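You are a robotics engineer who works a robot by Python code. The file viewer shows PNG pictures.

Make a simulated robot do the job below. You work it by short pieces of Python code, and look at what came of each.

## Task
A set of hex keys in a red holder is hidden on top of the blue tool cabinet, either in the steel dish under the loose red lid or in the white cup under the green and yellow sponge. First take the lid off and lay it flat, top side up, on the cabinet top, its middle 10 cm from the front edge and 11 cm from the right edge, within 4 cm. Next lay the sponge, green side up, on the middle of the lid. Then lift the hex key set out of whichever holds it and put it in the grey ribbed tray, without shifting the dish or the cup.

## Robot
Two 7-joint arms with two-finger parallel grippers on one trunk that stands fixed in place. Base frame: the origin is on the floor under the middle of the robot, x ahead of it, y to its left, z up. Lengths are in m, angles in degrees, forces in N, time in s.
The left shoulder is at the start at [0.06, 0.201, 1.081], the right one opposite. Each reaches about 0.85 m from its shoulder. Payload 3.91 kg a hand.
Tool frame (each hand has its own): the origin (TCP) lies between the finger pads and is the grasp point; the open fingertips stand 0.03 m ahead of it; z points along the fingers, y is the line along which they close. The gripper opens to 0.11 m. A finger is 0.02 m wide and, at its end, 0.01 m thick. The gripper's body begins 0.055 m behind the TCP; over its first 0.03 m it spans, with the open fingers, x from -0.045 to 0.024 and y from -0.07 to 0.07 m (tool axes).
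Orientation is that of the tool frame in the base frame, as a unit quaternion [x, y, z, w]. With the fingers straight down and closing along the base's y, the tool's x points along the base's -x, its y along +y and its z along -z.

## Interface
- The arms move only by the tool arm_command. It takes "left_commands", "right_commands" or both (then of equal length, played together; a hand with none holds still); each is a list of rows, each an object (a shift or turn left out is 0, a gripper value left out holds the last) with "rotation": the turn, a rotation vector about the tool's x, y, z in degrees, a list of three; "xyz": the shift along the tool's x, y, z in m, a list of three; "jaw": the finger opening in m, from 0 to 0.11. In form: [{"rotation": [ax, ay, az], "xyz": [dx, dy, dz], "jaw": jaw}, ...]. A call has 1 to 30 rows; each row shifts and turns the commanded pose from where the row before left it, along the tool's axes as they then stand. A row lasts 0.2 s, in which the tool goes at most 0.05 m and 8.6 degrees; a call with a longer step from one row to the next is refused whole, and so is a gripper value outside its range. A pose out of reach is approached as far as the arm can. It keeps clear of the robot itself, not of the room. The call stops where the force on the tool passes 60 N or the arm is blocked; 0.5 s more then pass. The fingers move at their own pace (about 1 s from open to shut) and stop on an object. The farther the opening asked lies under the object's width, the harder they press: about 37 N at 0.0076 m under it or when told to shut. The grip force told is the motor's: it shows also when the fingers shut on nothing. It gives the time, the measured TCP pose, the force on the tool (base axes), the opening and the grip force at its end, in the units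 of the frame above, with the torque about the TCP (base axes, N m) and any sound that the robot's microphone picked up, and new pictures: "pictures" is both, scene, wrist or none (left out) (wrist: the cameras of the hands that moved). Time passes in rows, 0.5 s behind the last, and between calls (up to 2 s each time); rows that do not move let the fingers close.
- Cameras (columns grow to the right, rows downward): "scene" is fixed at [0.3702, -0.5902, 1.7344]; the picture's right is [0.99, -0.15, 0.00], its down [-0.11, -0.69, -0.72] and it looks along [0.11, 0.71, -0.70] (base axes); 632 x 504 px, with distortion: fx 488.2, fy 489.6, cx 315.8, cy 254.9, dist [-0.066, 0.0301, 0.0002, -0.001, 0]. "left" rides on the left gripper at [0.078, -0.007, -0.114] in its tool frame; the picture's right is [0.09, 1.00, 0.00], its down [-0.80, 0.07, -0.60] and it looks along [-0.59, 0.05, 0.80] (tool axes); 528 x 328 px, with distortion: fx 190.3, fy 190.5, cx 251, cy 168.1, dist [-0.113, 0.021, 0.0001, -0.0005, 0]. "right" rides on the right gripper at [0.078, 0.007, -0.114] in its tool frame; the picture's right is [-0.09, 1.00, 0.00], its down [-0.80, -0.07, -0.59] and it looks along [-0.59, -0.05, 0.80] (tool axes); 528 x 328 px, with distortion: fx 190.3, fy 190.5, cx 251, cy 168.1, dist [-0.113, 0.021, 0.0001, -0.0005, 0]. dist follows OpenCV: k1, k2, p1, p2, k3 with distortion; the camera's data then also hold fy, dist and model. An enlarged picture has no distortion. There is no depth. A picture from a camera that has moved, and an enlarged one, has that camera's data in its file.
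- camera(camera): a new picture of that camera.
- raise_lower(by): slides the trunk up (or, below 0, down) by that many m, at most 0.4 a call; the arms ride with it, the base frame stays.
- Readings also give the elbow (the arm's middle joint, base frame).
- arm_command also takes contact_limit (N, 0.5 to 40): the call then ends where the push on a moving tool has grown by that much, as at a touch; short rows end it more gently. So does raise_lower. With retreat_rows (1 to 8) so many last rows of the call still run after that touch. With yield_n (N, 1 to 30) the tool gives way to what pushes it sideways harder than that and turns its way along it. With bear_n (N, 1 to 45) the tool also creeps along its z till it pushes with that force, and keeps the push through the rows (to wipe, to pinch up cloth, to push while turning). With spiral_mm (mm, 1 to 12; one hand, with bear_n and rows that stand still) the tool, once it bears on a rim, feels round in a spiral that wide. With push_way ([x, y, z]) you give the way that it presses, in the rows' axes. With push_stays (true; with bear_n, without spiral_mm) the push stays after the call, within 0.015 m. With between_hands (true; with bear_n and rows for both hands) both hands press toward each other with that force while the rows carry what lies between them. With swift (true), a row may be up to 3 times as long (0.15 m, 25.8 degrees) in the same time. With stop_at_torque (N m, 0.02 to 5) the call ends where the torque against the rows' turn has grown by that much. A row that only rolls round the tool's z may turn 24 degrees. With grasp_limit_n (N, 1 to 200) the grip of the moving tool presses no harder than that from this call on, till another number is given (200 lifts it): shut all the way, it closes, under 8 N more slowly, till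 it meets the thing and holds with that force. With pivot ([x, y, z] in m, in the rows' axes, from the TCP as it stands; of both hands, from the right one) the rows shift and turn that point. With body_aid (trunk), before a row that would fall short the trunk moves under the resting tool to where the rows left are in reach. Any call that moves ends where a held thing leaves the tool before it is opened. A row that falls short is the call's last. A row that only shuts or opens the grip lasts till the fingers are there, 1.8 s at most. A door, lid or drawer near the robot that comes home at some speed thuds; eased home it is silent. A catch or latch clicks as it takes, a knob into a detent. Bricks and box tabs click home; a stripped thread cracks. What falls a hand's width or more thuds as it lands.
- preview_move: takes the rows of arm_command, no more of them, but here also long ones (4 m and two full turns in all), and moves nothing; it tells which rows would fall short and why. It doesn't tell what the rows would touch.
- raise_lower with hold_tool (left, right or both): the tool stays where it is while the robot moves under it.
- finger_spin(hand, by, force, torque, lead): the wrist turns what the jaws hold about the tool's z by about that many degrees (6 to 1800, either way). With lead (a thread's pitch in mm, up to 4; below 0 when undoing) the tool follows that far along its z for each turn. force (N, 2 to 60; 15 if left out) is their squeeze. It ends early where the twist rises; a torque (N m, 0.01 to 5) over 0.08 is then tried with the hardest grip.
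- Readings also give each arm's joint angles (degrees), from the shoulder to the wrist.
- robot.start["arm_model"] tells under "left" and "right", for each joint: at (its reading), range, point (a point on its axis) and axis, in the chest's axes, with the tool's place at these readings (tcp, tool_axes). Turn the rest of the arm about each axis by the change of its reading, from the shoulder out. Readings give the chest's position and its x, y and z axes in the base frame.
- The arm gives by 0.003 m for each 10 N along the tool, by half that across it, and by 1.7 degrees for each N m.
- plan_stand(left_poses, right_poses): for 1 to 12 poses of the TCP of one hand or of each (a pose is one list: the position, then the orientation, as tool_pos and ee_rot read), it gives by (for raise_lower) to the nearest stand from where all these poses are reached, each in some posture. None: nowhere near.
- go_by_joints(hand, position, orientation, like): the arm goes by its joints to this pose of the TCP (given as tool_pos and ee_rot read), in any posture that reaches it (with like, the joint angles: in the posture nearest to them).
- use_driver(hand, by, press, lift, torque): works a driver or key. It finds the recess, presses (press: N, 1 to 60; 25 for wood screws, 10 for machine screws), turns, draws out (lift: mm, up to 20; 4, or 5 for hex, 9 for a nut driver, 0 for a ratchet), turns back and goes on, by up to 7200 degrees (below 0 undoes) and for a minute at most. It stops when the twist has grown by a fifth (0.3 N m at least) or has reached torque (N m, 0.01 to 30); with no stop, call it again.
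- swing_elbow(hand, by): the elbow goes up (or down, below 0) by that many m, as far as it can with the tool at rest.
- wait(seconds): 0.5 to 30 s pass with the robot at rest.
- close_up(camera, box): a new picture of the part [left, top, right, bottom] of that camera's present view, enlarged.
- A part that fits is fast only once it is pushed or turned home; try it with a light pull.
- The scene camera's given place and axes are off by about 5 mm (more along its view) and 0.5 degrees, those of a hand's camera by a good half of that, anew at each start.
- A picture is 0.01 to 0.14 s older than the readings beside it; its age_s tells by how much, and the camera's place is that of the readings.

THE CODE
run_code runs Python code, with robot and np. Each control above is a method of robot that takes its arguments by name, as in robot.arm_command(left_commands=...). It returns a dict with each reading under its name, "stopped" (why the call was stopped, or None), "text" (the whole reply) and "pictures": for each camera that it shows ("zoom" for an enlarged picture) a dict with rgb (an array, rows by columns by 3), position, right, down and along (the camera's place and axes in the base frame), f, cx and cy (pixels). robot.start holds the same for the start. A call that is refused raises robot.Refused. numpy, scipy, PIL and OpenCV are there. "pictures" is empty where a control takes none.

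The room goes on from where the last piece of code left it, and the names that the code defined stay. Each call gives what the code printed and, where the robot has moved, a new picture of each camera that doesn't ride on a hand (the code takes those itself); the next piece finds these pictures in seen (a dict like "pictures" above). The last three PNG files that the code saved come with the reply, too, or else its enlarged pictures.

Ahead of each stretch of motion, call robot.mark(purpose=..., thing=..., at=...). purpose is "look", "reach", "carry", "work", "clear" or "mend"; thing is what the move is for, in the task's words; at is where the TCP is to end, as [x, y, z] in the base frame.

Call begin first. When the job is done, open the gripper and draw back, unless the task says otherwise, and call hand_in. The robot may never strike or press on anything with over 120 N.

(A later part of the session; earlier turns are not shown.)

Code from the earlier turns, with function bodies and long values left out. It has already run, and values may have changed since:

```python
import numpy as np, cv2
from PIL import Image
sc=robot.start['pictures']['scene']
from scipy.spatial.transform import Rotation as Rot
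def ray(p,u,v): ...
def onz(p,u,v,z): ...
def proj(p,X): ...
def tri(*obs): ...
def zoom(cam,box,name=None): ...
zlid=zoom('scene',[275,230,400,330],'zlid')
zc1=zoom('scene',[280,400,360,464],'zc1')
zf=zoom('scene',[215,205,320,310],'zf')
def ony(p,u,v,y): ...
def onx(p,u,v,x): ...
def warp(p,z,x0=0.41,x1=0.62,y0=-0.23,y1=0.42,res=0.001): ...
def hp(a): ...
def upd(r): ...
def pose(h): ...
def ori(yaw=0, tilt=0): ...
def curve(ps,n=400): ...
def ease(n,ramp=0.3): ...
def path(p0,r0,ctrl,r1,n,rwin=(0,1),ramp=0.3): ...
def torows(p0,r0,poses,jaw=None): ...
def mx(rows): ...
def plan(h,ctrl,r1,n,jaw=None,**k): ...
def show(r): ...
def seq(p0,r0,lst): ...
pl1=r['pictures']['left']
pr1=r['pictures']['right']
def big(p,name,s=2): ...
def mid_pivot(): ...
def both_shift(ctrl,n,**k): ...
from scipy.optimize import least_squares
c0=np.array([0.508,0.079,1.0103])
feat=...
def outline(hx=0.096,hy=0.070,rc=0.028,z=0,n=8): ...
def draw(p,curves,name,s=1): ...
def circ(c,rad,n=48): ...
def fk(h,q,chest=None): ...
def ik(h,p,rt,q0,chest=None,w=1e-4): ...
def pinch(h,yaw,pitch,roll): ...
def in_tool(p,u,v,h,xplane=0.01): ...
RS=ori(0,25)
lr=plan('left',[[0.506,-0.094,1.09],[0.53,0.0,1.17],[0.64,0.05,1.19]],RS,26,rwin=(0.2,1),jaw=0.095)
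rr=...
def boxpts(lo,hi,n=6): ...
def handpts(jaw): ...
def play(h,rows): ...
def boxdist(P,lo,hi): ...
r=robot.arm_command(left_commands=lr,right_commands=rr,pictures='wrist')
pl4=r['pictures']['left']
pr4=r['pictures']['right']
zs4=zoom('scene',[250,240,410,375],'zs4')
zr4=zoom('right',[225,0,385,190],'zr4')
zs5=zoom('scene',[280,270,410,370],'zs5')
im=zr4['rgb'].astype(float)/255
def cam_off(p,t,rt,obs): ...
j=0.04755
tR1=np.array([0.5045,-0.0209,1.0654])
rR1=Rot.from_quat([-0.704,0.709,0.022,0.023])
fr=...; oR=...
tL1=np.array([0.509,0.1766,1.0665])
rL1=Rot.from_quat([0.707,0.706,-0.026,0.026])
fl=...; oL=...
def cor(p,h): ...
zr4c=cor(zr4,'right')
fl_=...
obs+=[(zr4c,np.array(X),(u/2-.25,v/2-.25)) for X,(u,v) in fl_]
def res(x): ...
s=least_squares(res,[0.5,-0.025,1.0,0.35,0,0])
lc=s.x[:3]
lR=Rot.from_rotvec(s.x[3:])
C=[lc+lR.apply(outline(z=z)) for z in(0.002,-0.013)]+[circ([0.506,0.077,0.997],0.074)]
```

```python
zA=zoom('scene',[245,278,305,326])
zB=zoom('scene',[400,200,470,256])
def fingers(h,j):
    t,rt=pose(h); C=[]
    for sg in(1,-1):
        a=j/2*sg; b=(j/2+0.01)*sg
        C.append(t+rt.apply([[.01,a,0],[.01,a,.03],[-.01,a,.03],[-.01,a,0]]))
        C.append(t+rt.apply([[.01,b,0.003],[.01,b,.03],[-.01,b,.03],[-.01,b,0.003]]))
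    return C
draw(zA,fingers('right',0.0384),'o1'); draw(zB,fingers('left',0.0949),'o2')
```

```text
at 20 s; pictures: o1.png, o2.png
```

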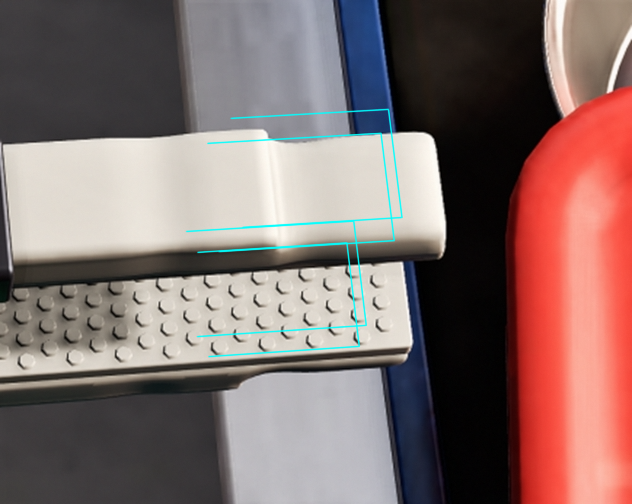

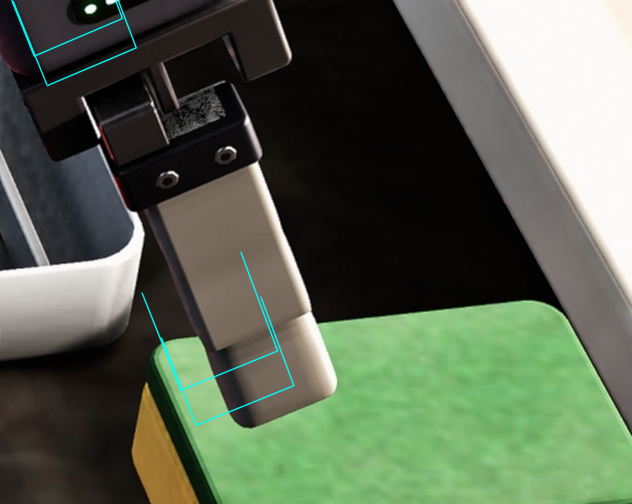

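```python
tR,rR=pose('right'); tL,rL=pose('left')
def P(t,rt,X): return t+rt.apply(X)
cal=[]
X=P(tR,rR,[.01,.0192,.03]); cal.append((zA,X,proj(zA,X)+[47,22]))
X=P(tL,rL,[0,-.0574,.03]); cal.append((zB,X,proj(zB,X)+[43,5]))
X=np.array(robot.start['right_tool_pos'])+[0,-.065,-.03]; cal.append((zf,X,proj(zf,X)+[16.5,11]))
def adj(p,x):
    q=dict(p); Rm=Rot.from_rotvec(x[3:]); q['position']=p['position']+x[:3]
    for k in('right','down','along'): q[k]=Rm.apply(p[k])
    return q
def f(x): return np.concatenate([(proj(adj(p,x),X)-uv)/p['f']*np.linalg.norm(X-p['position'])/0.001 for p,X,uv in cal]+[x[:3]/0.004,x[3:]/0.007])
s=least_squares(f,np.zeros(6),x_scale=0.01); xs=s.x; print(xs,s.fun.round(2))
def cs(p): return adj(p,xs)
# lid again, resting with its right edge on the mat
zs5c=cs(zs5)
obs2=[((zs5c if p is zs5 else p),X,uv) for p,X,uv in obs]
def res(x):
    Rm=Rot.from_euler('xz',x[3:]); return np.concatenate([(proj(p,x[:3]+Rm.apply(X))-uv)*(1 if p is zr4c else .6) for p,X,uv in obs2])
s=least_squares(res,[0.5,-0.025,1.0,0.35,0]); lc=s.x[:3]; lR=Rot.from_euler('xz',s.x[3:]); print(lc,np.degrees(s.x[3:]),s.fun.round(1))
for y in(0.03,0.04,0.05): print(lc+lR.apply([-0.096,y,-0.005]))
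print('low edge',lc+lR.apply([0,-0.07,-0.013]))
pts=np.array([onz(cs(zs4),u/2,v/2,0.997) for u,v in[(382,305),(440,180),(640,105),(850,180),(929,300),(395,362)]])
s=least_squares(lambda x:np.hypot(pts[:,0]-x[0],pts[:,1]-x[1])-x[2],[.5,.08,.07]); dish=s.x; print('dish',dish,s.fun)
print('cab corner',onz(cs(zc1),158,354,0.962),onz(cs(zc1),186,317,0.962))
C=[lc+lR.apply(outline(z=z)) for z in(0.002,-0.013)]+[circ([*dish[:2],0.997],dish[2])]
draw(cs(zs4),C,'o1',2); draw(zr4c,C,'o2',2)
```

```text
[ 0.0007  0.0027 -0.0017  0.0038  0.0098  0.0022] [-0.37 -0.4  -0.32  0.46  0.72 -0.11  0.19  0.68 -0.42  0.54  1.4   0.31]
[ 0.5022 -0.0175  0.9947] [19.6481 -5.8911] [-0.5  0.8 -2.9  1.8  1.8  2.1  0.7 -0.8  2.3  0.2  0.5 -0.1  0.4  0.2
  0.   0.1 -1.  -0.2  0.8  2.5  0.1  2. ]
[0.4098 0.0221 1.0001]
[0.4108 0.0315 1.0035]
[0.4117 0.0408 1.0068]
low edge [ 0.4959 -0.0788  0.9589]
dish [0.4999 0.084  0.0747] [-0.0001  0.0002  0.0011 -0.0021  0.0014 -0.0004]
cab corner [ 0.3893 -0.2366  0.962 ] [ 0.3961 -0.2296  0.962 ]
at 20 s; pictures: o1.png, o2.png
```

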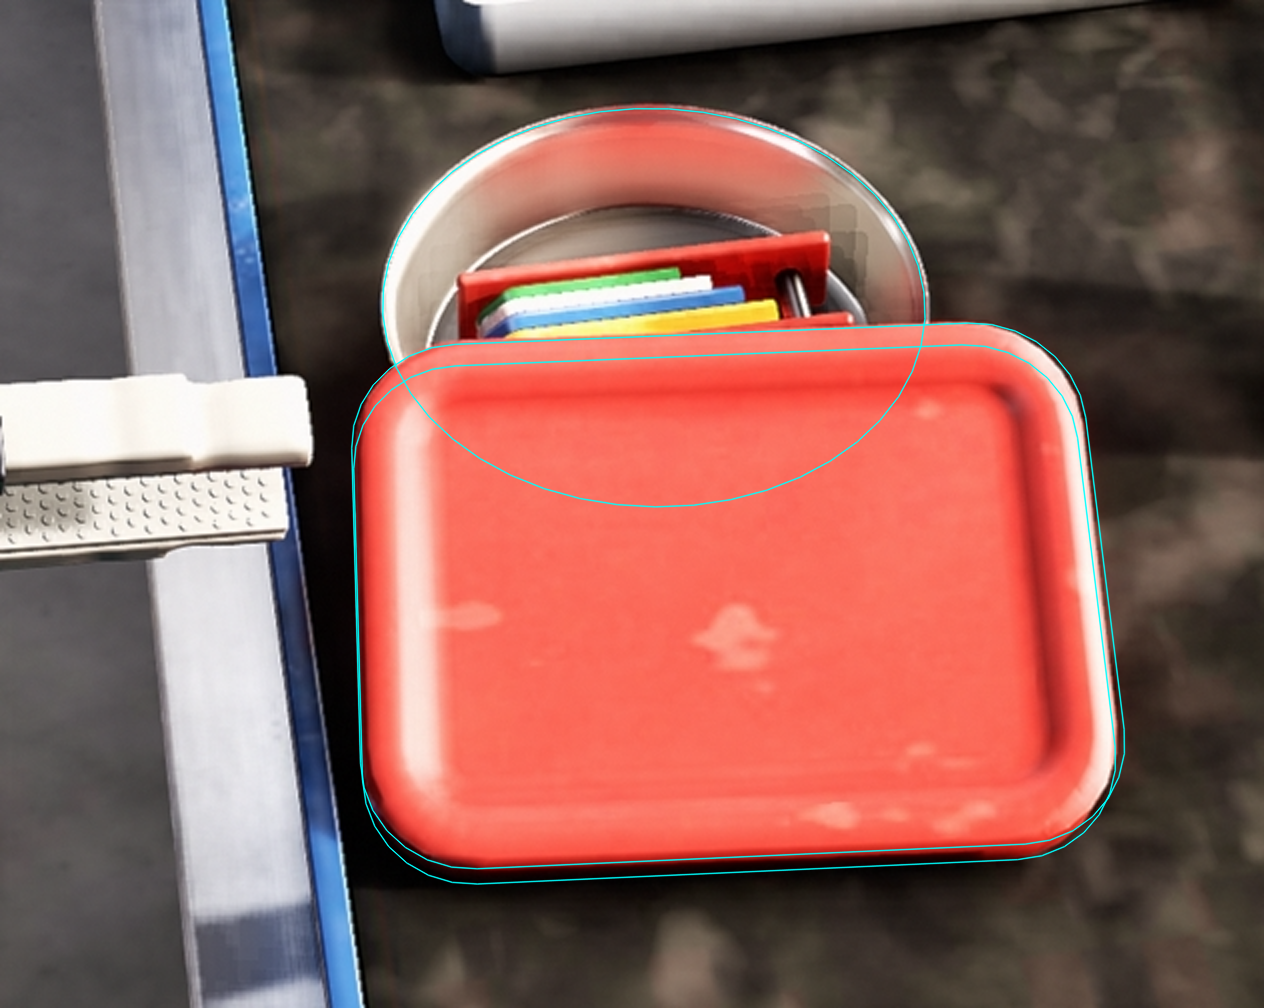

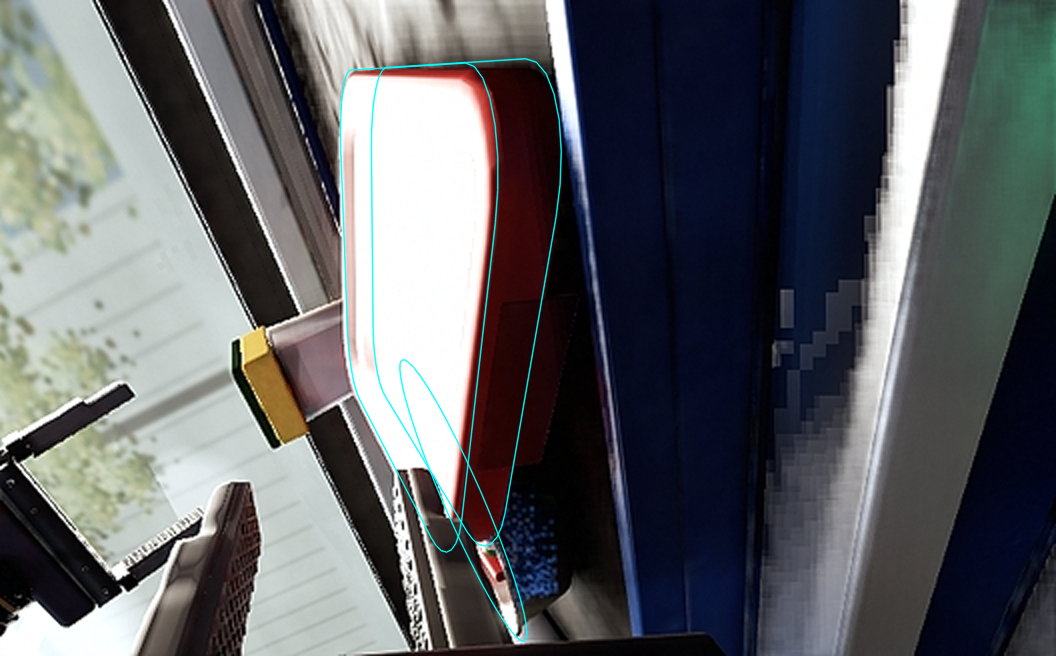

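```python
RP=pinch('right',0,5,19.6)
zt_=RP.apply([0,0,1]); E=np.array([0.413,0.0335,1.004])
G=E-0.013*zt_
pre=G-0.024*zt_
print(G,pre)
rr=plan('right',[[0.360,0.028,1.012],pre],RP,8)
print(robot.preview_move(right_commands=rr)['text'])
robot.mark(purpose='mend',thing='red lid',at=G.round(3).tolist())
r=robot.arm_command(right_commands=rr,pictures='wrist'); show(r)
zr5=zoom('right',[195,70,345,200]); zA=zoom('scene',[262,272,342,336])
C=[lc+lR.apply(outline(0.094,0.069,z=z)) for z in(0.003,-0.013)]+[circ([*dish[:2],0.997],dish[2])]
zr5['rgb']=((zr5['rgb']/255)**0.6*255).astype(np.uint8)
draw(cor(zr5,'right'),C+fingers('right',0.0384),'o1',2); draw(cs(zA),C+fingers('right',0.0384),'o2')
```

```text
[0.4    0.0331 1.0051] [0.3761 0.0324 1.007 ]
every row is in reach
clock: 21.4
left_tool_pos: [0.6426, 0.0474, 1.1841]
left_ee_rot: [0.003, 0.978, 0.004, 0.207]
left_ft_force: [0.7, -0.5, -0.4]
left_ft_torque: [-0.02, 0.0, 0.01]
left_gripper_width: 0.0949
left_grasp_force: 0.0
left_joint angles: [-28.5, 46.2, -5.4, 46.4, -24.7, 74.1, 24.6]
left_elbow: [0.2725, 0.1712, 1.3392]
right_tool_pos: [0.3761, 0.0332, 1.0085]
right_ee_rot: [-0.434, 0.595, -0.381, 0.559]
right_ft_force: [0.2, 0.2, -0.4]
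right_ft_torque: [-0.01, -0.02, -0.01]
right_gripper_width: 0.0384
right_grasp_force: 0.1
right_joint angles: [-52.9, 59.5, 7.5, 133.2, -122.6, 97.1, 96.5]
right_elbow: [0.2376, -0.0415, 1.323]
right joints allow a turn about the tool's z of: [90.0, -250.0]
trunk travel left (down, up): [-0.525, 0.065]
chest position: [0.0023, -0.0001, 1.0821]
chest axes: [[1.0, 0.0, -0.002], [0.0, 1.0, -0.0004], [0.002, 0.0004, 1.0]]
at 21 s; pictures: scene, o1.png, o2.png
```

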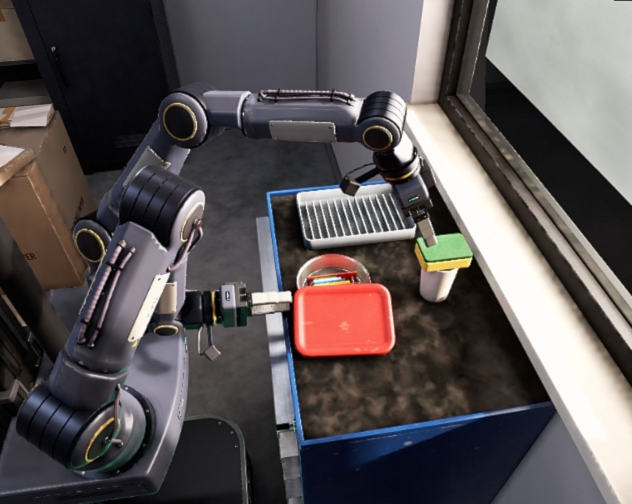

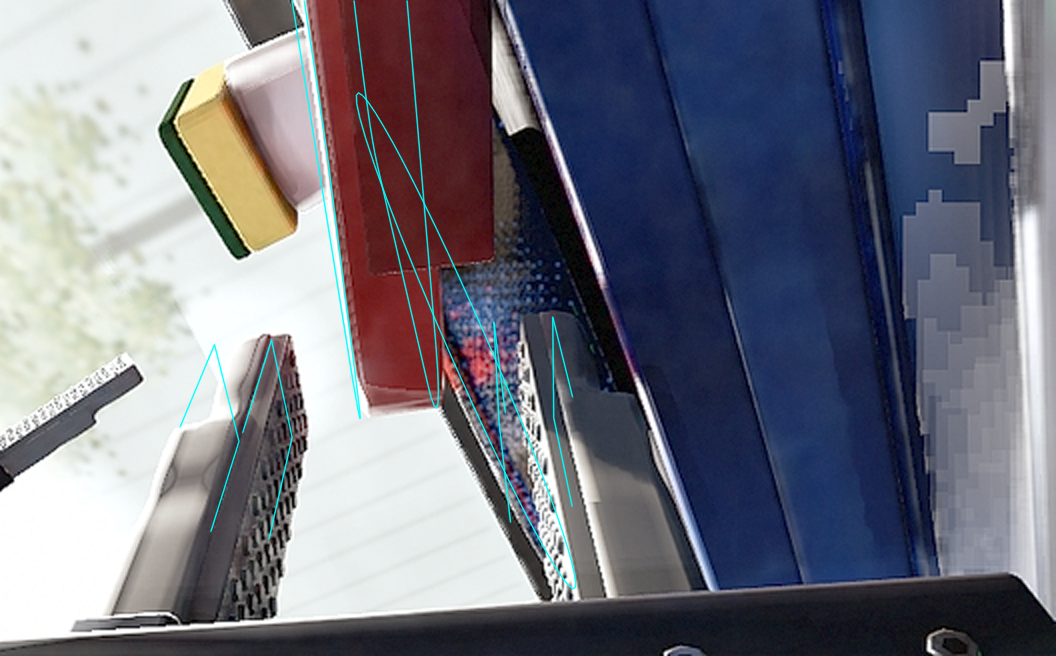

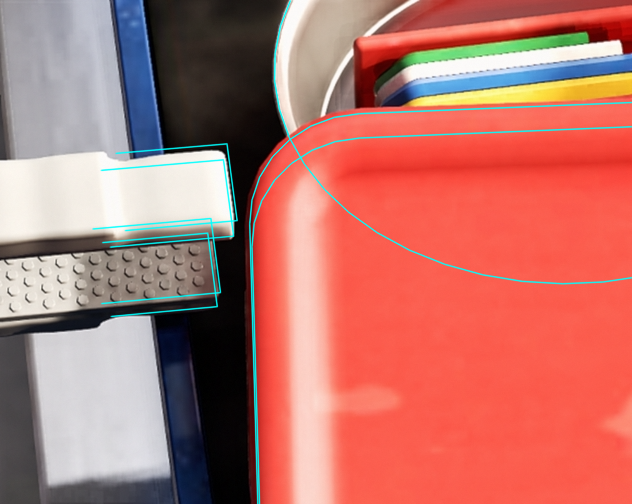

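```python
rows=[{'xyz':[0,-0.0004,d]} for d in (0.004,0.008,0.008,0.004)]
r=robot.arm_command(right_commands=rows,contact_limit=3); show(r)
if r['stopped'] is None:
    r=robot.arm_command(right_commands=[{'jaw':0.0}],grasp_limit_n=25,pictures='wrist'); show(r)
zr5=zoom('right',[195,40,345,200]); zA=zoom('scene',[262,245,412,365],'zA')
Image.fromarray(((cv2.resize(zr5['rgb'],None,fx=2,fy=2)/255)**0.6*255).astype(np.uint8)).save('o1.png')
```

```text
clock: 22.9
left_tool_pos: [0.6427, 0.0474, 1.184]
left_ee_rot: [0.003, 0.978, 0.004, 0.207]
left_ft_force: [-0.1, -0.9, 0.4]
left_ft_torque: [-0.01, 0.0, -0.01]
left_gripper_width: 0.0949
left_grasp_force: 0.1
left_joint angles: [-28.5, 46.2, -5.4, 46.4, -24.7, 74.1, 24.6]
left_elbow: [0.2725, 0.1712, 1.3392]
right_tool_pos: [0.4015, 0.0343, 1.008]
right_ee_rot: [-0.434, 0.595, -0.381, 0.559]
right_ft_force: [-0.4, 0.2, 0.5]
right_ft_torque: [-0.02, -0.02, 0.01]
right_gripper_width: 0.0384
right_grasp_force: 0.1
right_joint angles: [-50.3, 58.7, 4.9, 130.9, -126.9, 94.0, 94.7]
right_elbow: [0.2432, -0.053, 1.3223]
right joints allow a turn about the tool's z of: [100.0, -250.0]
trunk travel left (down, up): [-0.525, 0.065]
chest position: [0.0025, -0.0001, 1.0821]
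chest axes: [[1.0, 0.0, -0.0021], [0.0, 1.0, -0.0003], [0.0021, 0.0003, 1.0]]
clock: 24.4
left_tool_pos: [0.6425, 0.0475, 1.1841]
left_ee_rot: [0.003, 0.978, 0.004, 0.207]
left_ft_force: [0.1, 0.5, 0.0]
left_mean force: [-0.02, -0.01, 0.03]
left_ft_torque: [0.03, 0.01, -0.05]
left_gripper_width: 0.0949
left_grasp_force: 0.0
left_joint angles: [-28.5, 46.2, -5.4, 46.4, -24.7, 74.1, 24.6]
left_elbow: [0.2743, 0.1715, 1.3409]
right_tool_pos: [0.4014, 0.0326, 1.0079]
right_ee_rot: [-0.431, 0.593, -0.384, 0.562]
right_ft_force: [0.2, 0.2, 3.3]
right_mean force: [-0.06, -0.19, 1.21]
right_ft_torque: [-0.06, -0.25, 0.0]
right_gripper_width: 0.0171
right_grasp_force: 21.6
right_joint angles: [-50.5, 59.0, 4.7, 130.8, -126.9, 94.6, 94.9]
right_elbow: [0.2462, -0.0496, 1.3242]
right joints allow a turn about the tool's z of: [100.0, -250.0]
trunk travel left (down, up): [-0.525, 0.065]
chest position: [0.0022, -0.0001, 1.0822]
chest axes: [[1.0, 0.0, -0.0018], [0.0, 1.0, -0.0004], [0.0018, 0.0004, 1.0]]
at 24 s; pictures: scene, zA.png, o1.png
```

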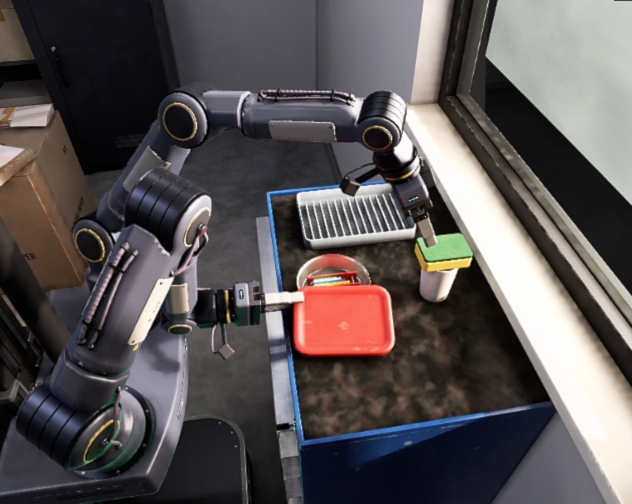

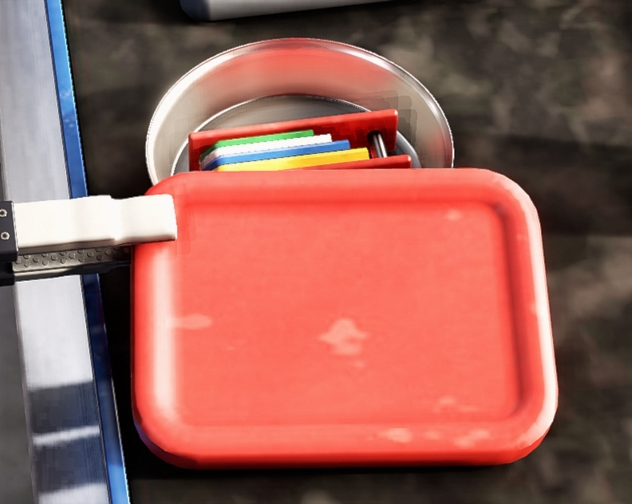

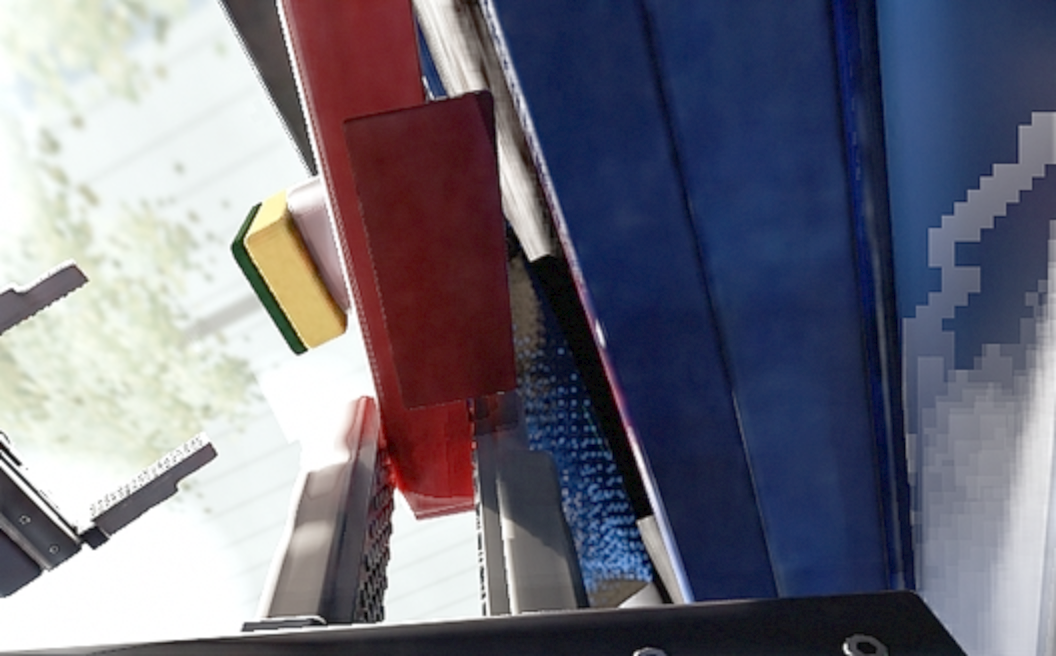

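```python
R2=pinch('right',4,5,0)
rr=plan('right',[[0.401,0.031,1.052],[0.401,-0.02,1.055],[0.401,-0.088,1.045],[0.401,-0.088,1.012]],R2,16,rwin=(0.08,0.7))
print(mx(rr))
pv=robot.preview_move(right_commands=rr)['text']; print(pv)
if pv.startswith('every row'):
    robot.mark(purpose='carry',thing='red lid',at=[0.401,-0.088,0.98])
    r=robot.arm_command(right_commands=rr,pictures='wrist'); show(r)
    pr6=r['pictures']['right']
    zr6=zoom('right',[150,0,400,200]); zs6=zoom('scene',[262,310,422,440],'zs6')
    Image.fromarray(((cv2.resize(zr6['rgb'],None,fx=2,fy=2)/255)**0.6*255).astype(np.uint8)).save('o1.png')
```

```text
(np.float64(0.014798589797680048), np.float64(2.7236736148077654))
every row is in reach
clock: 27.8
left_tool_pos: [0.6427, 0.047, 1.1841]
left_ee_rot: [0.003, 0.978, 0.005, 0.207]
left_ft_force: [-0.5, -0.3, 0.9]
left_ft_torque: [-0.01, 0.01, -0.01]
left_gripper_width: 0.0949
left_grasp_force: 0.1
left_joint angles: [-28.5, 46.2, -5.4, 46.4, -24.7, 74.1, 24.7]
left_elbow: [0.2748, 0.1703, 1.34]
right_tool_pos: [0.3997, -0.0874, 1.0113]
right_ee_rot: [0.539, -0.507, 0.457, -0.494]
right_ft_force: [0.4, 0.7, -1.0]
right_ft_torque: [0.04, 0.06, -0.02]
right_gripper_width: 0.0162
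right_grasp_force: 21.9
right_joint angles: [-38.7, 51.9, -8.8, 149.1, -149.7, 97.9, 86.8]
right_elbow: [0.2705, -0.1184, 1.3352]
right joints allow a turn about the tool's z of: [120.0, -200.0]
trunk travel left (down, up): [-0.525, 0.065]
chest position: [0.0025, -0.0004, 1.0821]
chest axes: [[1.0, 0.0, -0.0021], [0.0, 1.0, -0.0001], [0.0021, 0.0001, 1.0]]
at 28 s; pictures: scene, zs6.png, o1.png
```

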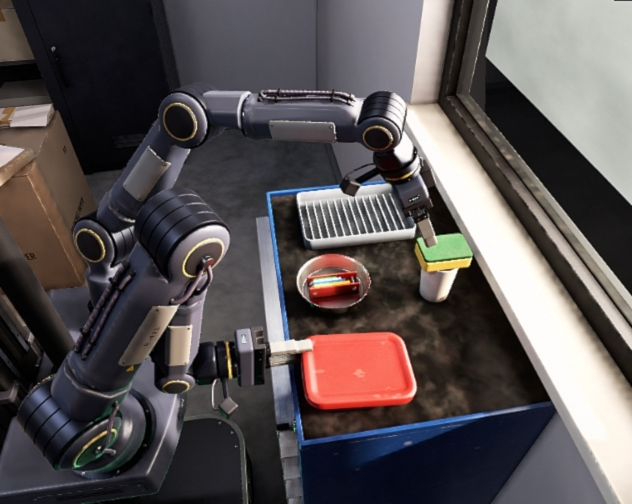

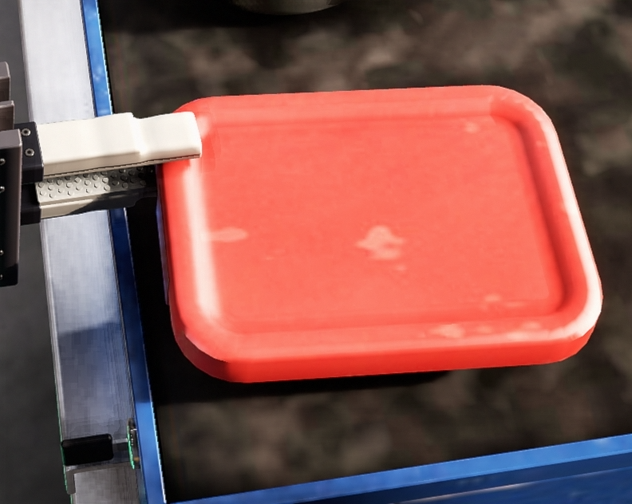

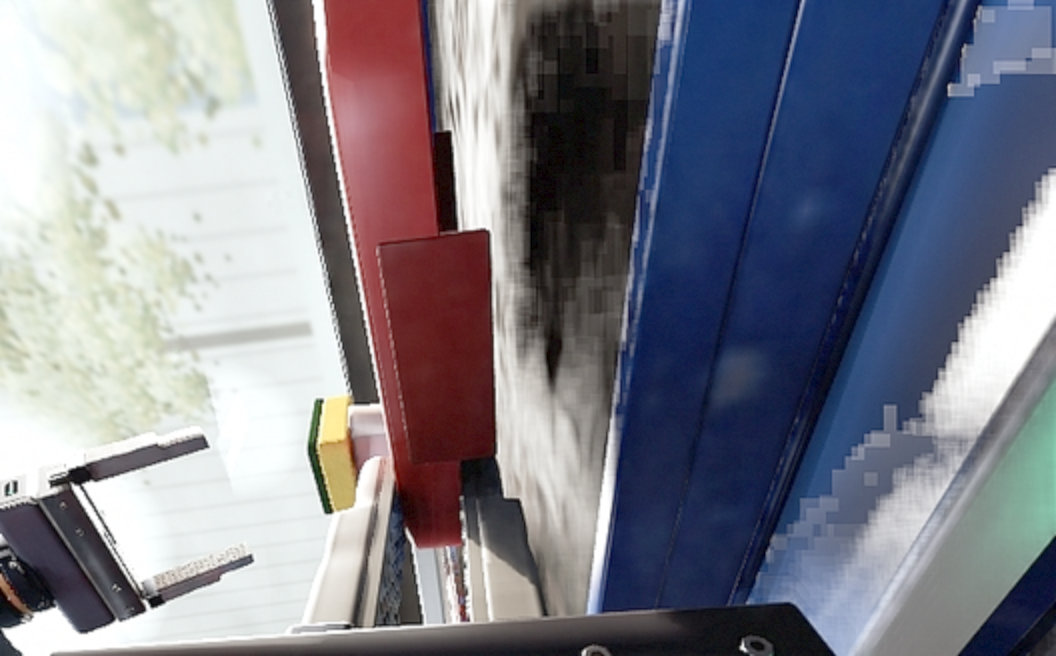

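```python
zr6c=cor(zr6,'right'); zs6c=cs(zs6)
print('cam vs tcp',pose('right')[1].inv().apply(zr6['position']-pose('right')[0]))
ob=[(zs6c,feat['c'],(380,241)),(zs6c,feat['s'],(229,235)),(zs6c,feat['d'],(398,268)),(zs6c,feat['e'],(493,299)),(zs6c,feat['f'],(449,331)),(zs6c,feat['g'],(526,328)),(zs6c,feat['h'],(472,127))]
fl_=[([-0.0985,-0.0245,-0.0013],(378,245)),([-0.0985,-0.0245,-0.0213],(489,230)),([-0.0985,0.0245,-0.0013],(410,464)),([-0.0985,0.0245,-0.0213],(496,459)),([0.0985,-0.0245,-0.0213],(453,131))]
ob+=[(zr6c,np.array(X),(u/2-.25,v/2-.25)) for X,(u,v) in fl_]
def res(x):
    Rm=Rot.from_rotvec(x[3:]); return np.concatenate([(proj(p,x[:3]+Rm.apply(X))-uv)*(1 if p is zr6c else .6) for p,X,uv in ob])
s=least_squares(res,[0.5,-0.13,1.0,0,0,0]); lc=s.x[:3]; lR=Rot.from_rotvec(s.x[3:]); print(lc,lR.as_euler('xyz',degrees=True),s.fun.round(1))
for X in([-0.0985,-0.0245,-0.0213],[-0.0985,0.0245,-0.0213],[0.0985,-0.0245,-0.0213],[0.0985,0.0245,-0.0213]): print(lc+lR.apply(X))
zk=zoom('scene',[290,248,380,320],'zk')
```

```text
cam vs tcp [ 0.0777  0.0071 -0.1122]
[ 0.5055 -0.1315  1.004 ] [-0.5031  4.8074 -1.7393] [ 0.5  1.5 -2.   1.9  3.2  1.2  0.3 -0.5  1.9  0.5 -0.5  0.8  0.2 -0.
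 -0.2 -0.9 -1.2  0.3  1.6  2.9 -0.3  1.5 -1.   1.2]
[ 0.4049 -0.1531  0.9913]
[ 0.4063 -0.1041  0.9909]
[ 0.6011 -0.1591  0.9748]
[ 0.6025 -0.1101  0.9744]
at 28 s; pictures: zk.png
```

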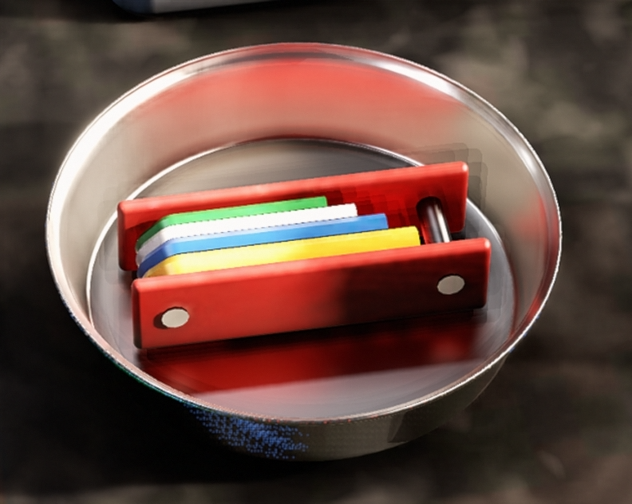

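```python
print('rim',[onx(zr6c,u/2,v/2,0.390) for u,v in[(668,0),(628,320),(597,600)]])
yl=-0.087
def from_tip(x,z,th,j,y=yl):
    rt=pinch('right',4,th,0); return np.array([x,y,z])-rt.apply([0,j/2,0.03]),rt
p1,R1=from_tip(0.431,0.990,9,0.0162); print(p1)
rr=plan('right',[p1],R1,5)
pv=robot.preview_move(right_commands=rr)['text']; print(pv)
if pv.startswith('every row'):
    r=robot.arm_command(right_commands=rr,contact_limit=5); show(r)
    r=robot.arm_command(right_commands=[{'jaw':0.023},{'jaw':0.03},{'jaw':0.037}],pictures='wrist'); show(r)
    zr7=zoom('right',[150,0,400,200]); zs7=zoom('scene',[262,310,422,440],'zs7')
    Image.fromarray(((cv2.resize(zr7['rgb'],None,fx=2,fy=2)/255)**0.6*255).astype(np.uint8)).save('o1.png')
```

```text
rim [array([ 0.39  , -0.1791,  0.9687]), array([ 0.39  , -0.139 ,  0.9688]), array([ 0.39  , -0.0685,  0.9678])]
[ 0.4027 -0.089   1.0027]
every row is in reach
clock: 29.3
left_tool_pos: [0.6426, 0.0471, 1.1842]
left_ee_rot: [0.003, 0.978, 0.005, 0.207]
left_ft_force: [0.2, -0.6, 1.1]
left_ft_torque: [-0.02, 0.02, -0.02]
left_gripper_width: 0.0949
left_grasp_force: 0.1
left_joint angles: [-28.5, 46.2, -5.4, 46.4, -24.7, 74.1, 24.6]
left_elbow: [0.2754, 0.1706, 1.3423]
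right_tool_pos: [0.4048, -0.0892, 1.0039]
right_ee_rot: [0.557, -0.515, 0.448, -0.474]
right_ft_force: [0.0, 0.2, 0.9]
right_ft_torque: [-0.01, -0.4, 0.02]
right_gripper_width: 0.0162
right_grasp_force: 21.8
right_joint angles: [-38.0, 50.6, -9.2, 148.6, -150.5, 93.5, 84.8]
right_elbow: [0.269, -0.1223, 1.3387]
right joints allow a turn about the tool's z of: [120.0, -210.0]
trunk travel left (down, up): [-0.525, 0.065]
chest position: [0.0022, -0.0004, 1.0822]
chest axes: [[1.0, 0.0, -0.0019], [0.0, 1.0, 0.0], [0.0019, 0.0, 1.0]]
clock: 35.3
left_tool_pos: [0.6426, 0.0472, 1.1841]
left_ee_rot: [0.003, 0.978, 0.005, 0.207]
left_ft_force: [0.4, -0.2, 0.1]
left_mean force: [-0.07, -0.09, 0.09]
left_ft_torque: [0.02, -0.02, 0.01]
left_gripper_width: 0.0949
left_grasp_force: 0.0
left_joint angles: [-28.5, 46.2, -5.4, 46.4, -24.7, 74.1, 24.6]
left_elbow: [0.2744, 0.1688, 1.3424]
right_tool_pos: [0.405, -0.0894, 1.0036]
right_ee_rot: [0.558, -0.518, 0.444, -0.473]
right_ft_force: [0.6, 2.0, 3.0]
right_mean force: [-0.01, 0.02, 0.1]
right_ft_torque: [0.06, 0.04, 0.02]
right_gripper_width: 0.0372
right_grasp_force: 0.1
right_joint angles: [-37.8, 50.0, -9.1, 148.7, -150.7, 92.5, 84.6]
right_elbow: [0.2632, -0.1298, 1.3421]
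right joints allow a turn about the tool's z of: [120.0, -210.0]
trunk travel left (down, up): [-0.525, 0.065]
chest position: [0.0024, -0.0003, 1.0822]
chest axes: [[1.0, 0.0001, -0.002], [-0.0001, 1.0, -0.0001], [0.002, 0.0001, 1.0]]
at 35 s; pictures: scene, zs7.png, o1.png
```

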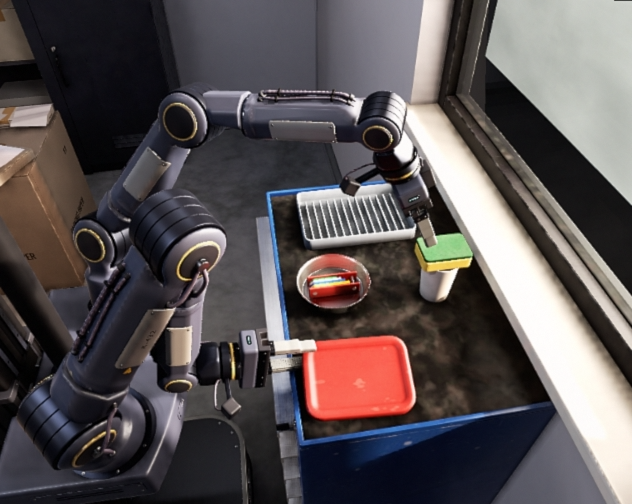

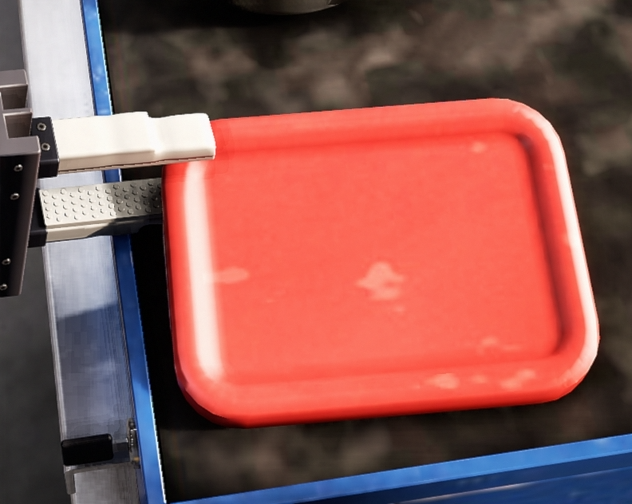

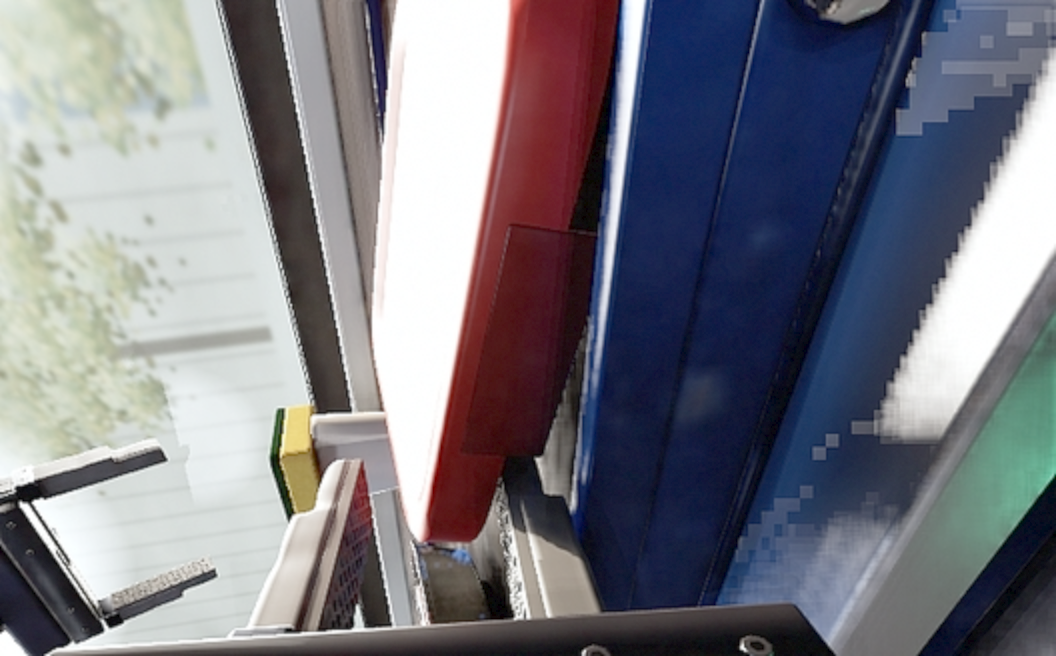

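```python
p0,r0=pose('right'); j=0.0372
T0=p0+r0.apply([0,j/2,0.03]); print(T0)
Cpt=p0+r0.apply([0,j/2,0.01])
poses=[]
ax=r0.apply([1,0,0])
for a in (3,8,14,20,25,27):
    Q=Rot.from_euler('y',a,degrees=True); poses.append((Cpt+Q.apply(p0-Cpt)+[0,0,0.0005],Q*r0))
pe,re=poses[-1]; Te=pe+re.apply([0,j/2,0.03]); print(Te)
Tf=np.array([0.405,Te[1],0.978])
for a in (0.2,0.55,0.85,1.0): poses.append((pe+(Tf-Te)*a,re))
rr=torows(p0,r0,poses); print(mx(rr))
pv=robot.preview_move(right_commands=rr)['text']; print(pv)
if pv.startswith('every row'):
    robot.mark(purpose='clear',thing='red lid',at=poses[-1][0].round(3).tolist())
    r=robot.arm_command(right_commands=rr,contact_limit=8,pictures='wrist'); show(r)
    zr7=zoom('right',[150,0,400,200]); zs7=zoom('scene',[262,310,422,440],'zs7')
    Image.fromarray(((cv2.resize(zr7['rgb'],None,fx=2,fy=2)/255)**0.6*255).astype(np.uint8)).save('o1.png')
```

```text
[ 0.4316 -0.0877  0.9805]
[ 0.428  -0.0877  0.9724]
(np.float64(0.008295180528475554), np.float64(6.000038794041252))
every row is in reach
clock: 37.9
left_tool_pos: [0.644, 0.0464, 1.1847]
left_ee_rot: [0.003, 0.978, 0.005, 0.207]
left_ft_force: [0.4, -0.5, -1.0]
left_ft_torque: [0.01, -0.02, 0.0]
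left_gripper_width: 0.0949
left_grasp_force: 0.0
left_joint angles: [-28.5, 46.3, -5.4, 46.0, -24.7, 74.5, 24.5]
left_elbow: [0.2764, 0.1703, 1.3414]
right_tool_pos: [0.3913, -0.09, 1.0094]
right_ee_rot: [0.645, -0.614, 0.301, -0.342]
right_ft_force: [0.5, -0.6, 3.1]
right_ft_torque: [-0.05, -0.03, -0.01]
right_gripper_width: 0.0372
right_grasp_force: 0.1
right_joint angles: [-42.1, 20.9, -9.4, 145.1, -129.9, 42.6, 56.8]
right_elbow: [0.1494, -0.2356, 1.4055]
right joints allow a turn about the tool's z of: [120.0, -270.0]
trunk travel left (down, up): [-0.525, 0.065]
chest position: [0.0032, -0.0002, 1.0805]
chest axes: [[1.0, 0.0, -0.0018], [0.0, 1.0, 0.0003], [0.0018, -0.0003, 1.0]]
at 38 s; pictures: scene, zs7.png, o1.png
```

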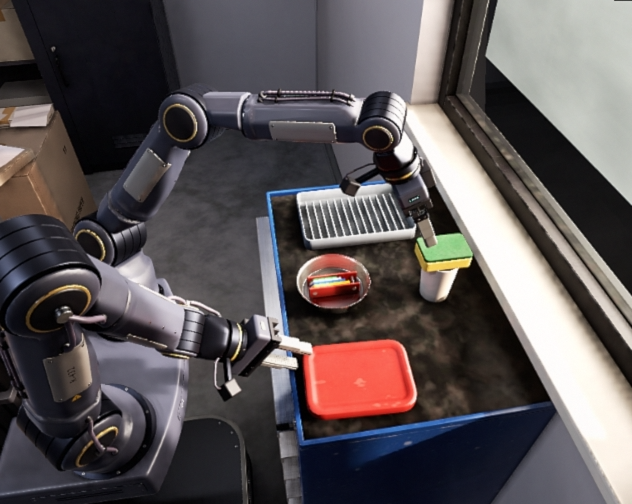

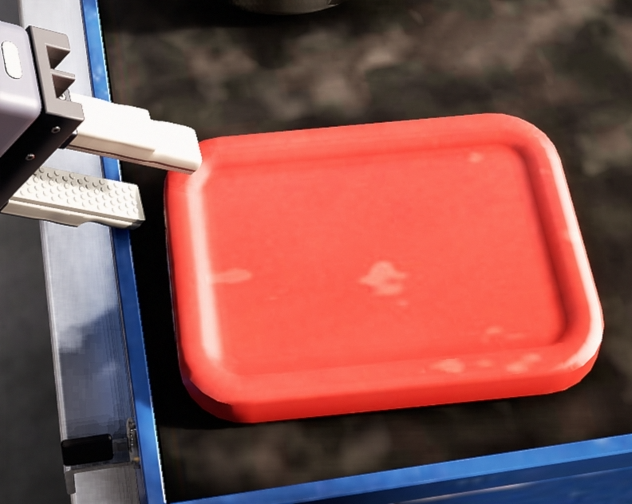

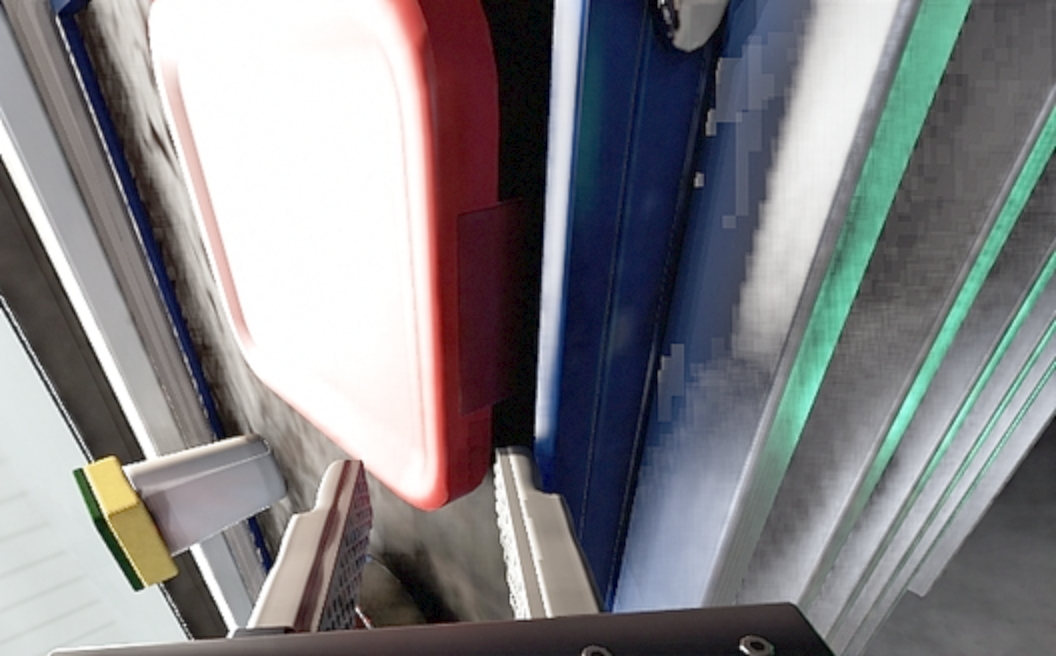

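```python
zr7c=cor(zr7,'right'); zs7c=cs(zs7)
ob=[(zs7c,feat['c'],(383,277)),(zs7c,feat['s'],(232,275)),(zs7c,feat['d'],(402,303)),(zs7c,feat['e'],(494,333)),(zs7c,feat['f'],(450,365)),(zs7c,feat['g'],(527,360)),(zs7c,feat['h'],(475,157))]
fl_=[([-0.0985,-0.0245,-0.0013],(458,215)),([-0.0985,-0.0245,-0.0213],(523,198)),([-0.0985,0.0245,-0.0013],(461,415))]
ob+=[(zr7c,np.array(X),(u/2-.25,v/2-.25)) for X,(u,v) in fl_]
def res(x):
    Rm=Rot.from_rotvec(x[3:]); return np.concatenate([(proj(p,x[:3]+Rm.apply(X))-uv)*(1 if p is zr7c else .6) for p,X,uv in ob])
s=least_squares(res,[0.5,-0.13,1.0,0,0,0]); lc=s.x[:3]; lR=Rot.from_rotvec(s.x[3:]); print(lc,lR.as_euler('xyz',degrees=True),s.fun.round(1))
zls=zoom('left',[200,45,305,160],'zls'); zss=zoom('scene',[395,220,505,310],'zss')
print('cam vs tcp',pose('left')[1].inv().apply(zls['position']-pose('left')[0]))
```

```text
[ 0.5073 -0.1353  0.9815] [-0.4689  0.8762 -2.7295] [ 0.2  0.3 -1.2  0.4  1.8  0.4  0.2 -1.8  1.   0.  -1.3  0.6  1.2  0.3
 -1.2 -0.9  1.5 -0.2  0.6  2.5]
cam vs tcp [ 0.0788 -0.0066 -0.1134]
at 38 s; pictures: zls.png, zss.png
```

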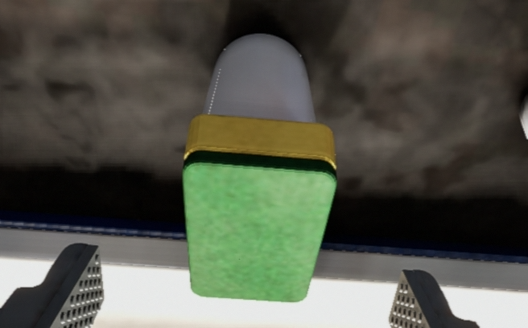

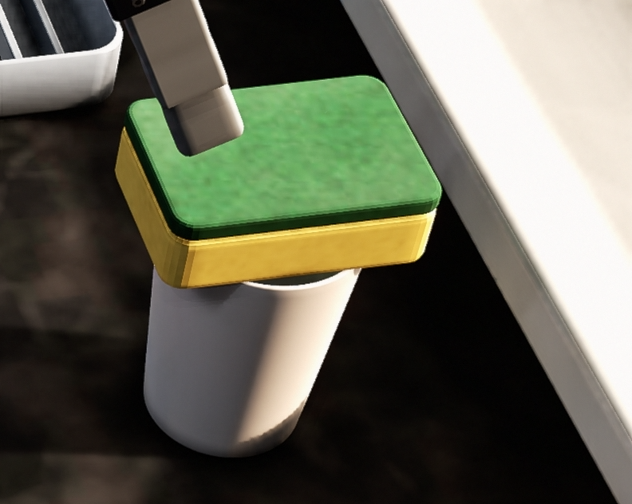

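```python
a=cor(zls,'left'); b=cs(zss)
cn=[tri((a,*u),(b,*v)) for u,v in [((181,160),(181,230)),((339,170),(124,101)),((191,297),(446,197)),((307,304),(378,73))]]
for c in cn: print(c)
sp=np.mean([c[0] for c in cn],0); print(sp)
print('low FR',tri((a,190,113),(b,176,291)))
print('cup rim',[onz(b,u,v,1.057) for u,v in[(243,282),(290,288),(330,282),(358,270)]])
print('sill',tri((cor(pl4,'left'),1045/2,322/2),(cs(sc),395,103)))
```

```text
(array([0.6638, 0.0174, 1.0909]), [0.0002, 0.0002])
(array([0.6628, 0.0807, 1.0918]), [0.0005, 0.0005])
(array([0.7562, 0.0178, 1.0916]), [0.0002, 0.0002])
(array([0.7569, 0.0825, 1.0908]), [0.0003, 0.0003])
[0.7099 0.0496 1.0913]
low FR (array([0.6664, 0.0182, 1.0595]), [0.0006, 0.0006])
cup rim [array([0.6922, 0.0214, 1.057 ]), array([0.7072, 0.0161, 1.057 ]), array([0.7217, 0.0167, 1.057 ]), array([0.7332, 0.0206, 1.057 ])]
sill (array([0.8196, 0.7683, 1.0169]), [0.0034, 0.0034])
at 38 s; pictures: none, as the robot has not moved
```

```python
rr=plan('right',[[0.388,-0.09,1.07],[0.35,-0.22,1.13],[0.33,-0.33,1.14]],pinch('right',4,62,0),14,rwin=(0.1,1))
lr=plan('left',[[0.688,0.0496,1.14],[0.703,0.0496,1.096]],RS,14)
pv=robot.preview_move(left_commands=lr,right_commands=rr)['text']; print(pv,mx(rr))
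if pv.startswith('every row'):
    robot.mark(purpose='reach',thing='green and yellow sponge',at=[0.703,0.05,1.096])
    r=robot.arm_command(left_commands=lr,right_commands=rr,pictures='wrist'); show(r)
    big(r['pictures']['left'],'l8'); zss=zoom('scene',[395,220,505,310],'zss')
```

```text
every row is in reach (np.float64(0.02857262271825952), np.float64(2.8159924005579278))
clock: 41.9
left_tool_pos: [0.702, 0.0515, 1.0963]
left_ee_rot: [0.001, 0.976, 0.0, 0.216]
left_ft_force: [-0.1, 0.0, 0.1]
left_ft_torque: [0.0, -0.01, 0.01]
left_gripper_width: 0.0949
left_grasp_force: 0.1
left_joint angles: [-22.6, 57.2, -5.3, 41.1, -23.8, 65.4, 22.6]
left_elbow: [0.3209, 0.1626, 1.2894]
right_tool_pos: [0.3301, -0.3287, 1.1419]
right_ee_rot: [0.71, -0.661, 0.166, -0.174]
right_ft_force: [-0.7, -0.9, -0.6]
right_ft_torque: [0.01, -0.01, 0.01]
right_gripper_width: 0.0374
right_grasp_force: 0.0
right_joint angles: [-46.8, -32.6, -34.5, 119.9, -43.9, 66.9, -75.9]
right_elbow: [-0.0645, -0.4259, 1.302]
left joints allow a turn about the tool's z of: [200.0, -160.0]
right joints allow a turn about the tool's z of: [350.0, -120.0]
trunk travel left (down, up): [-0.525, 0.065]
chest position: [0.0009, -0.0012, 1.0801]
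chest axes: [[1.0, 0.0, -0.0015], [0.0, 1.0, 0.0009], [0.0015, -0.0009, 1.0]]
at 42 s; pictures: scene, l8.png, zss.png
```

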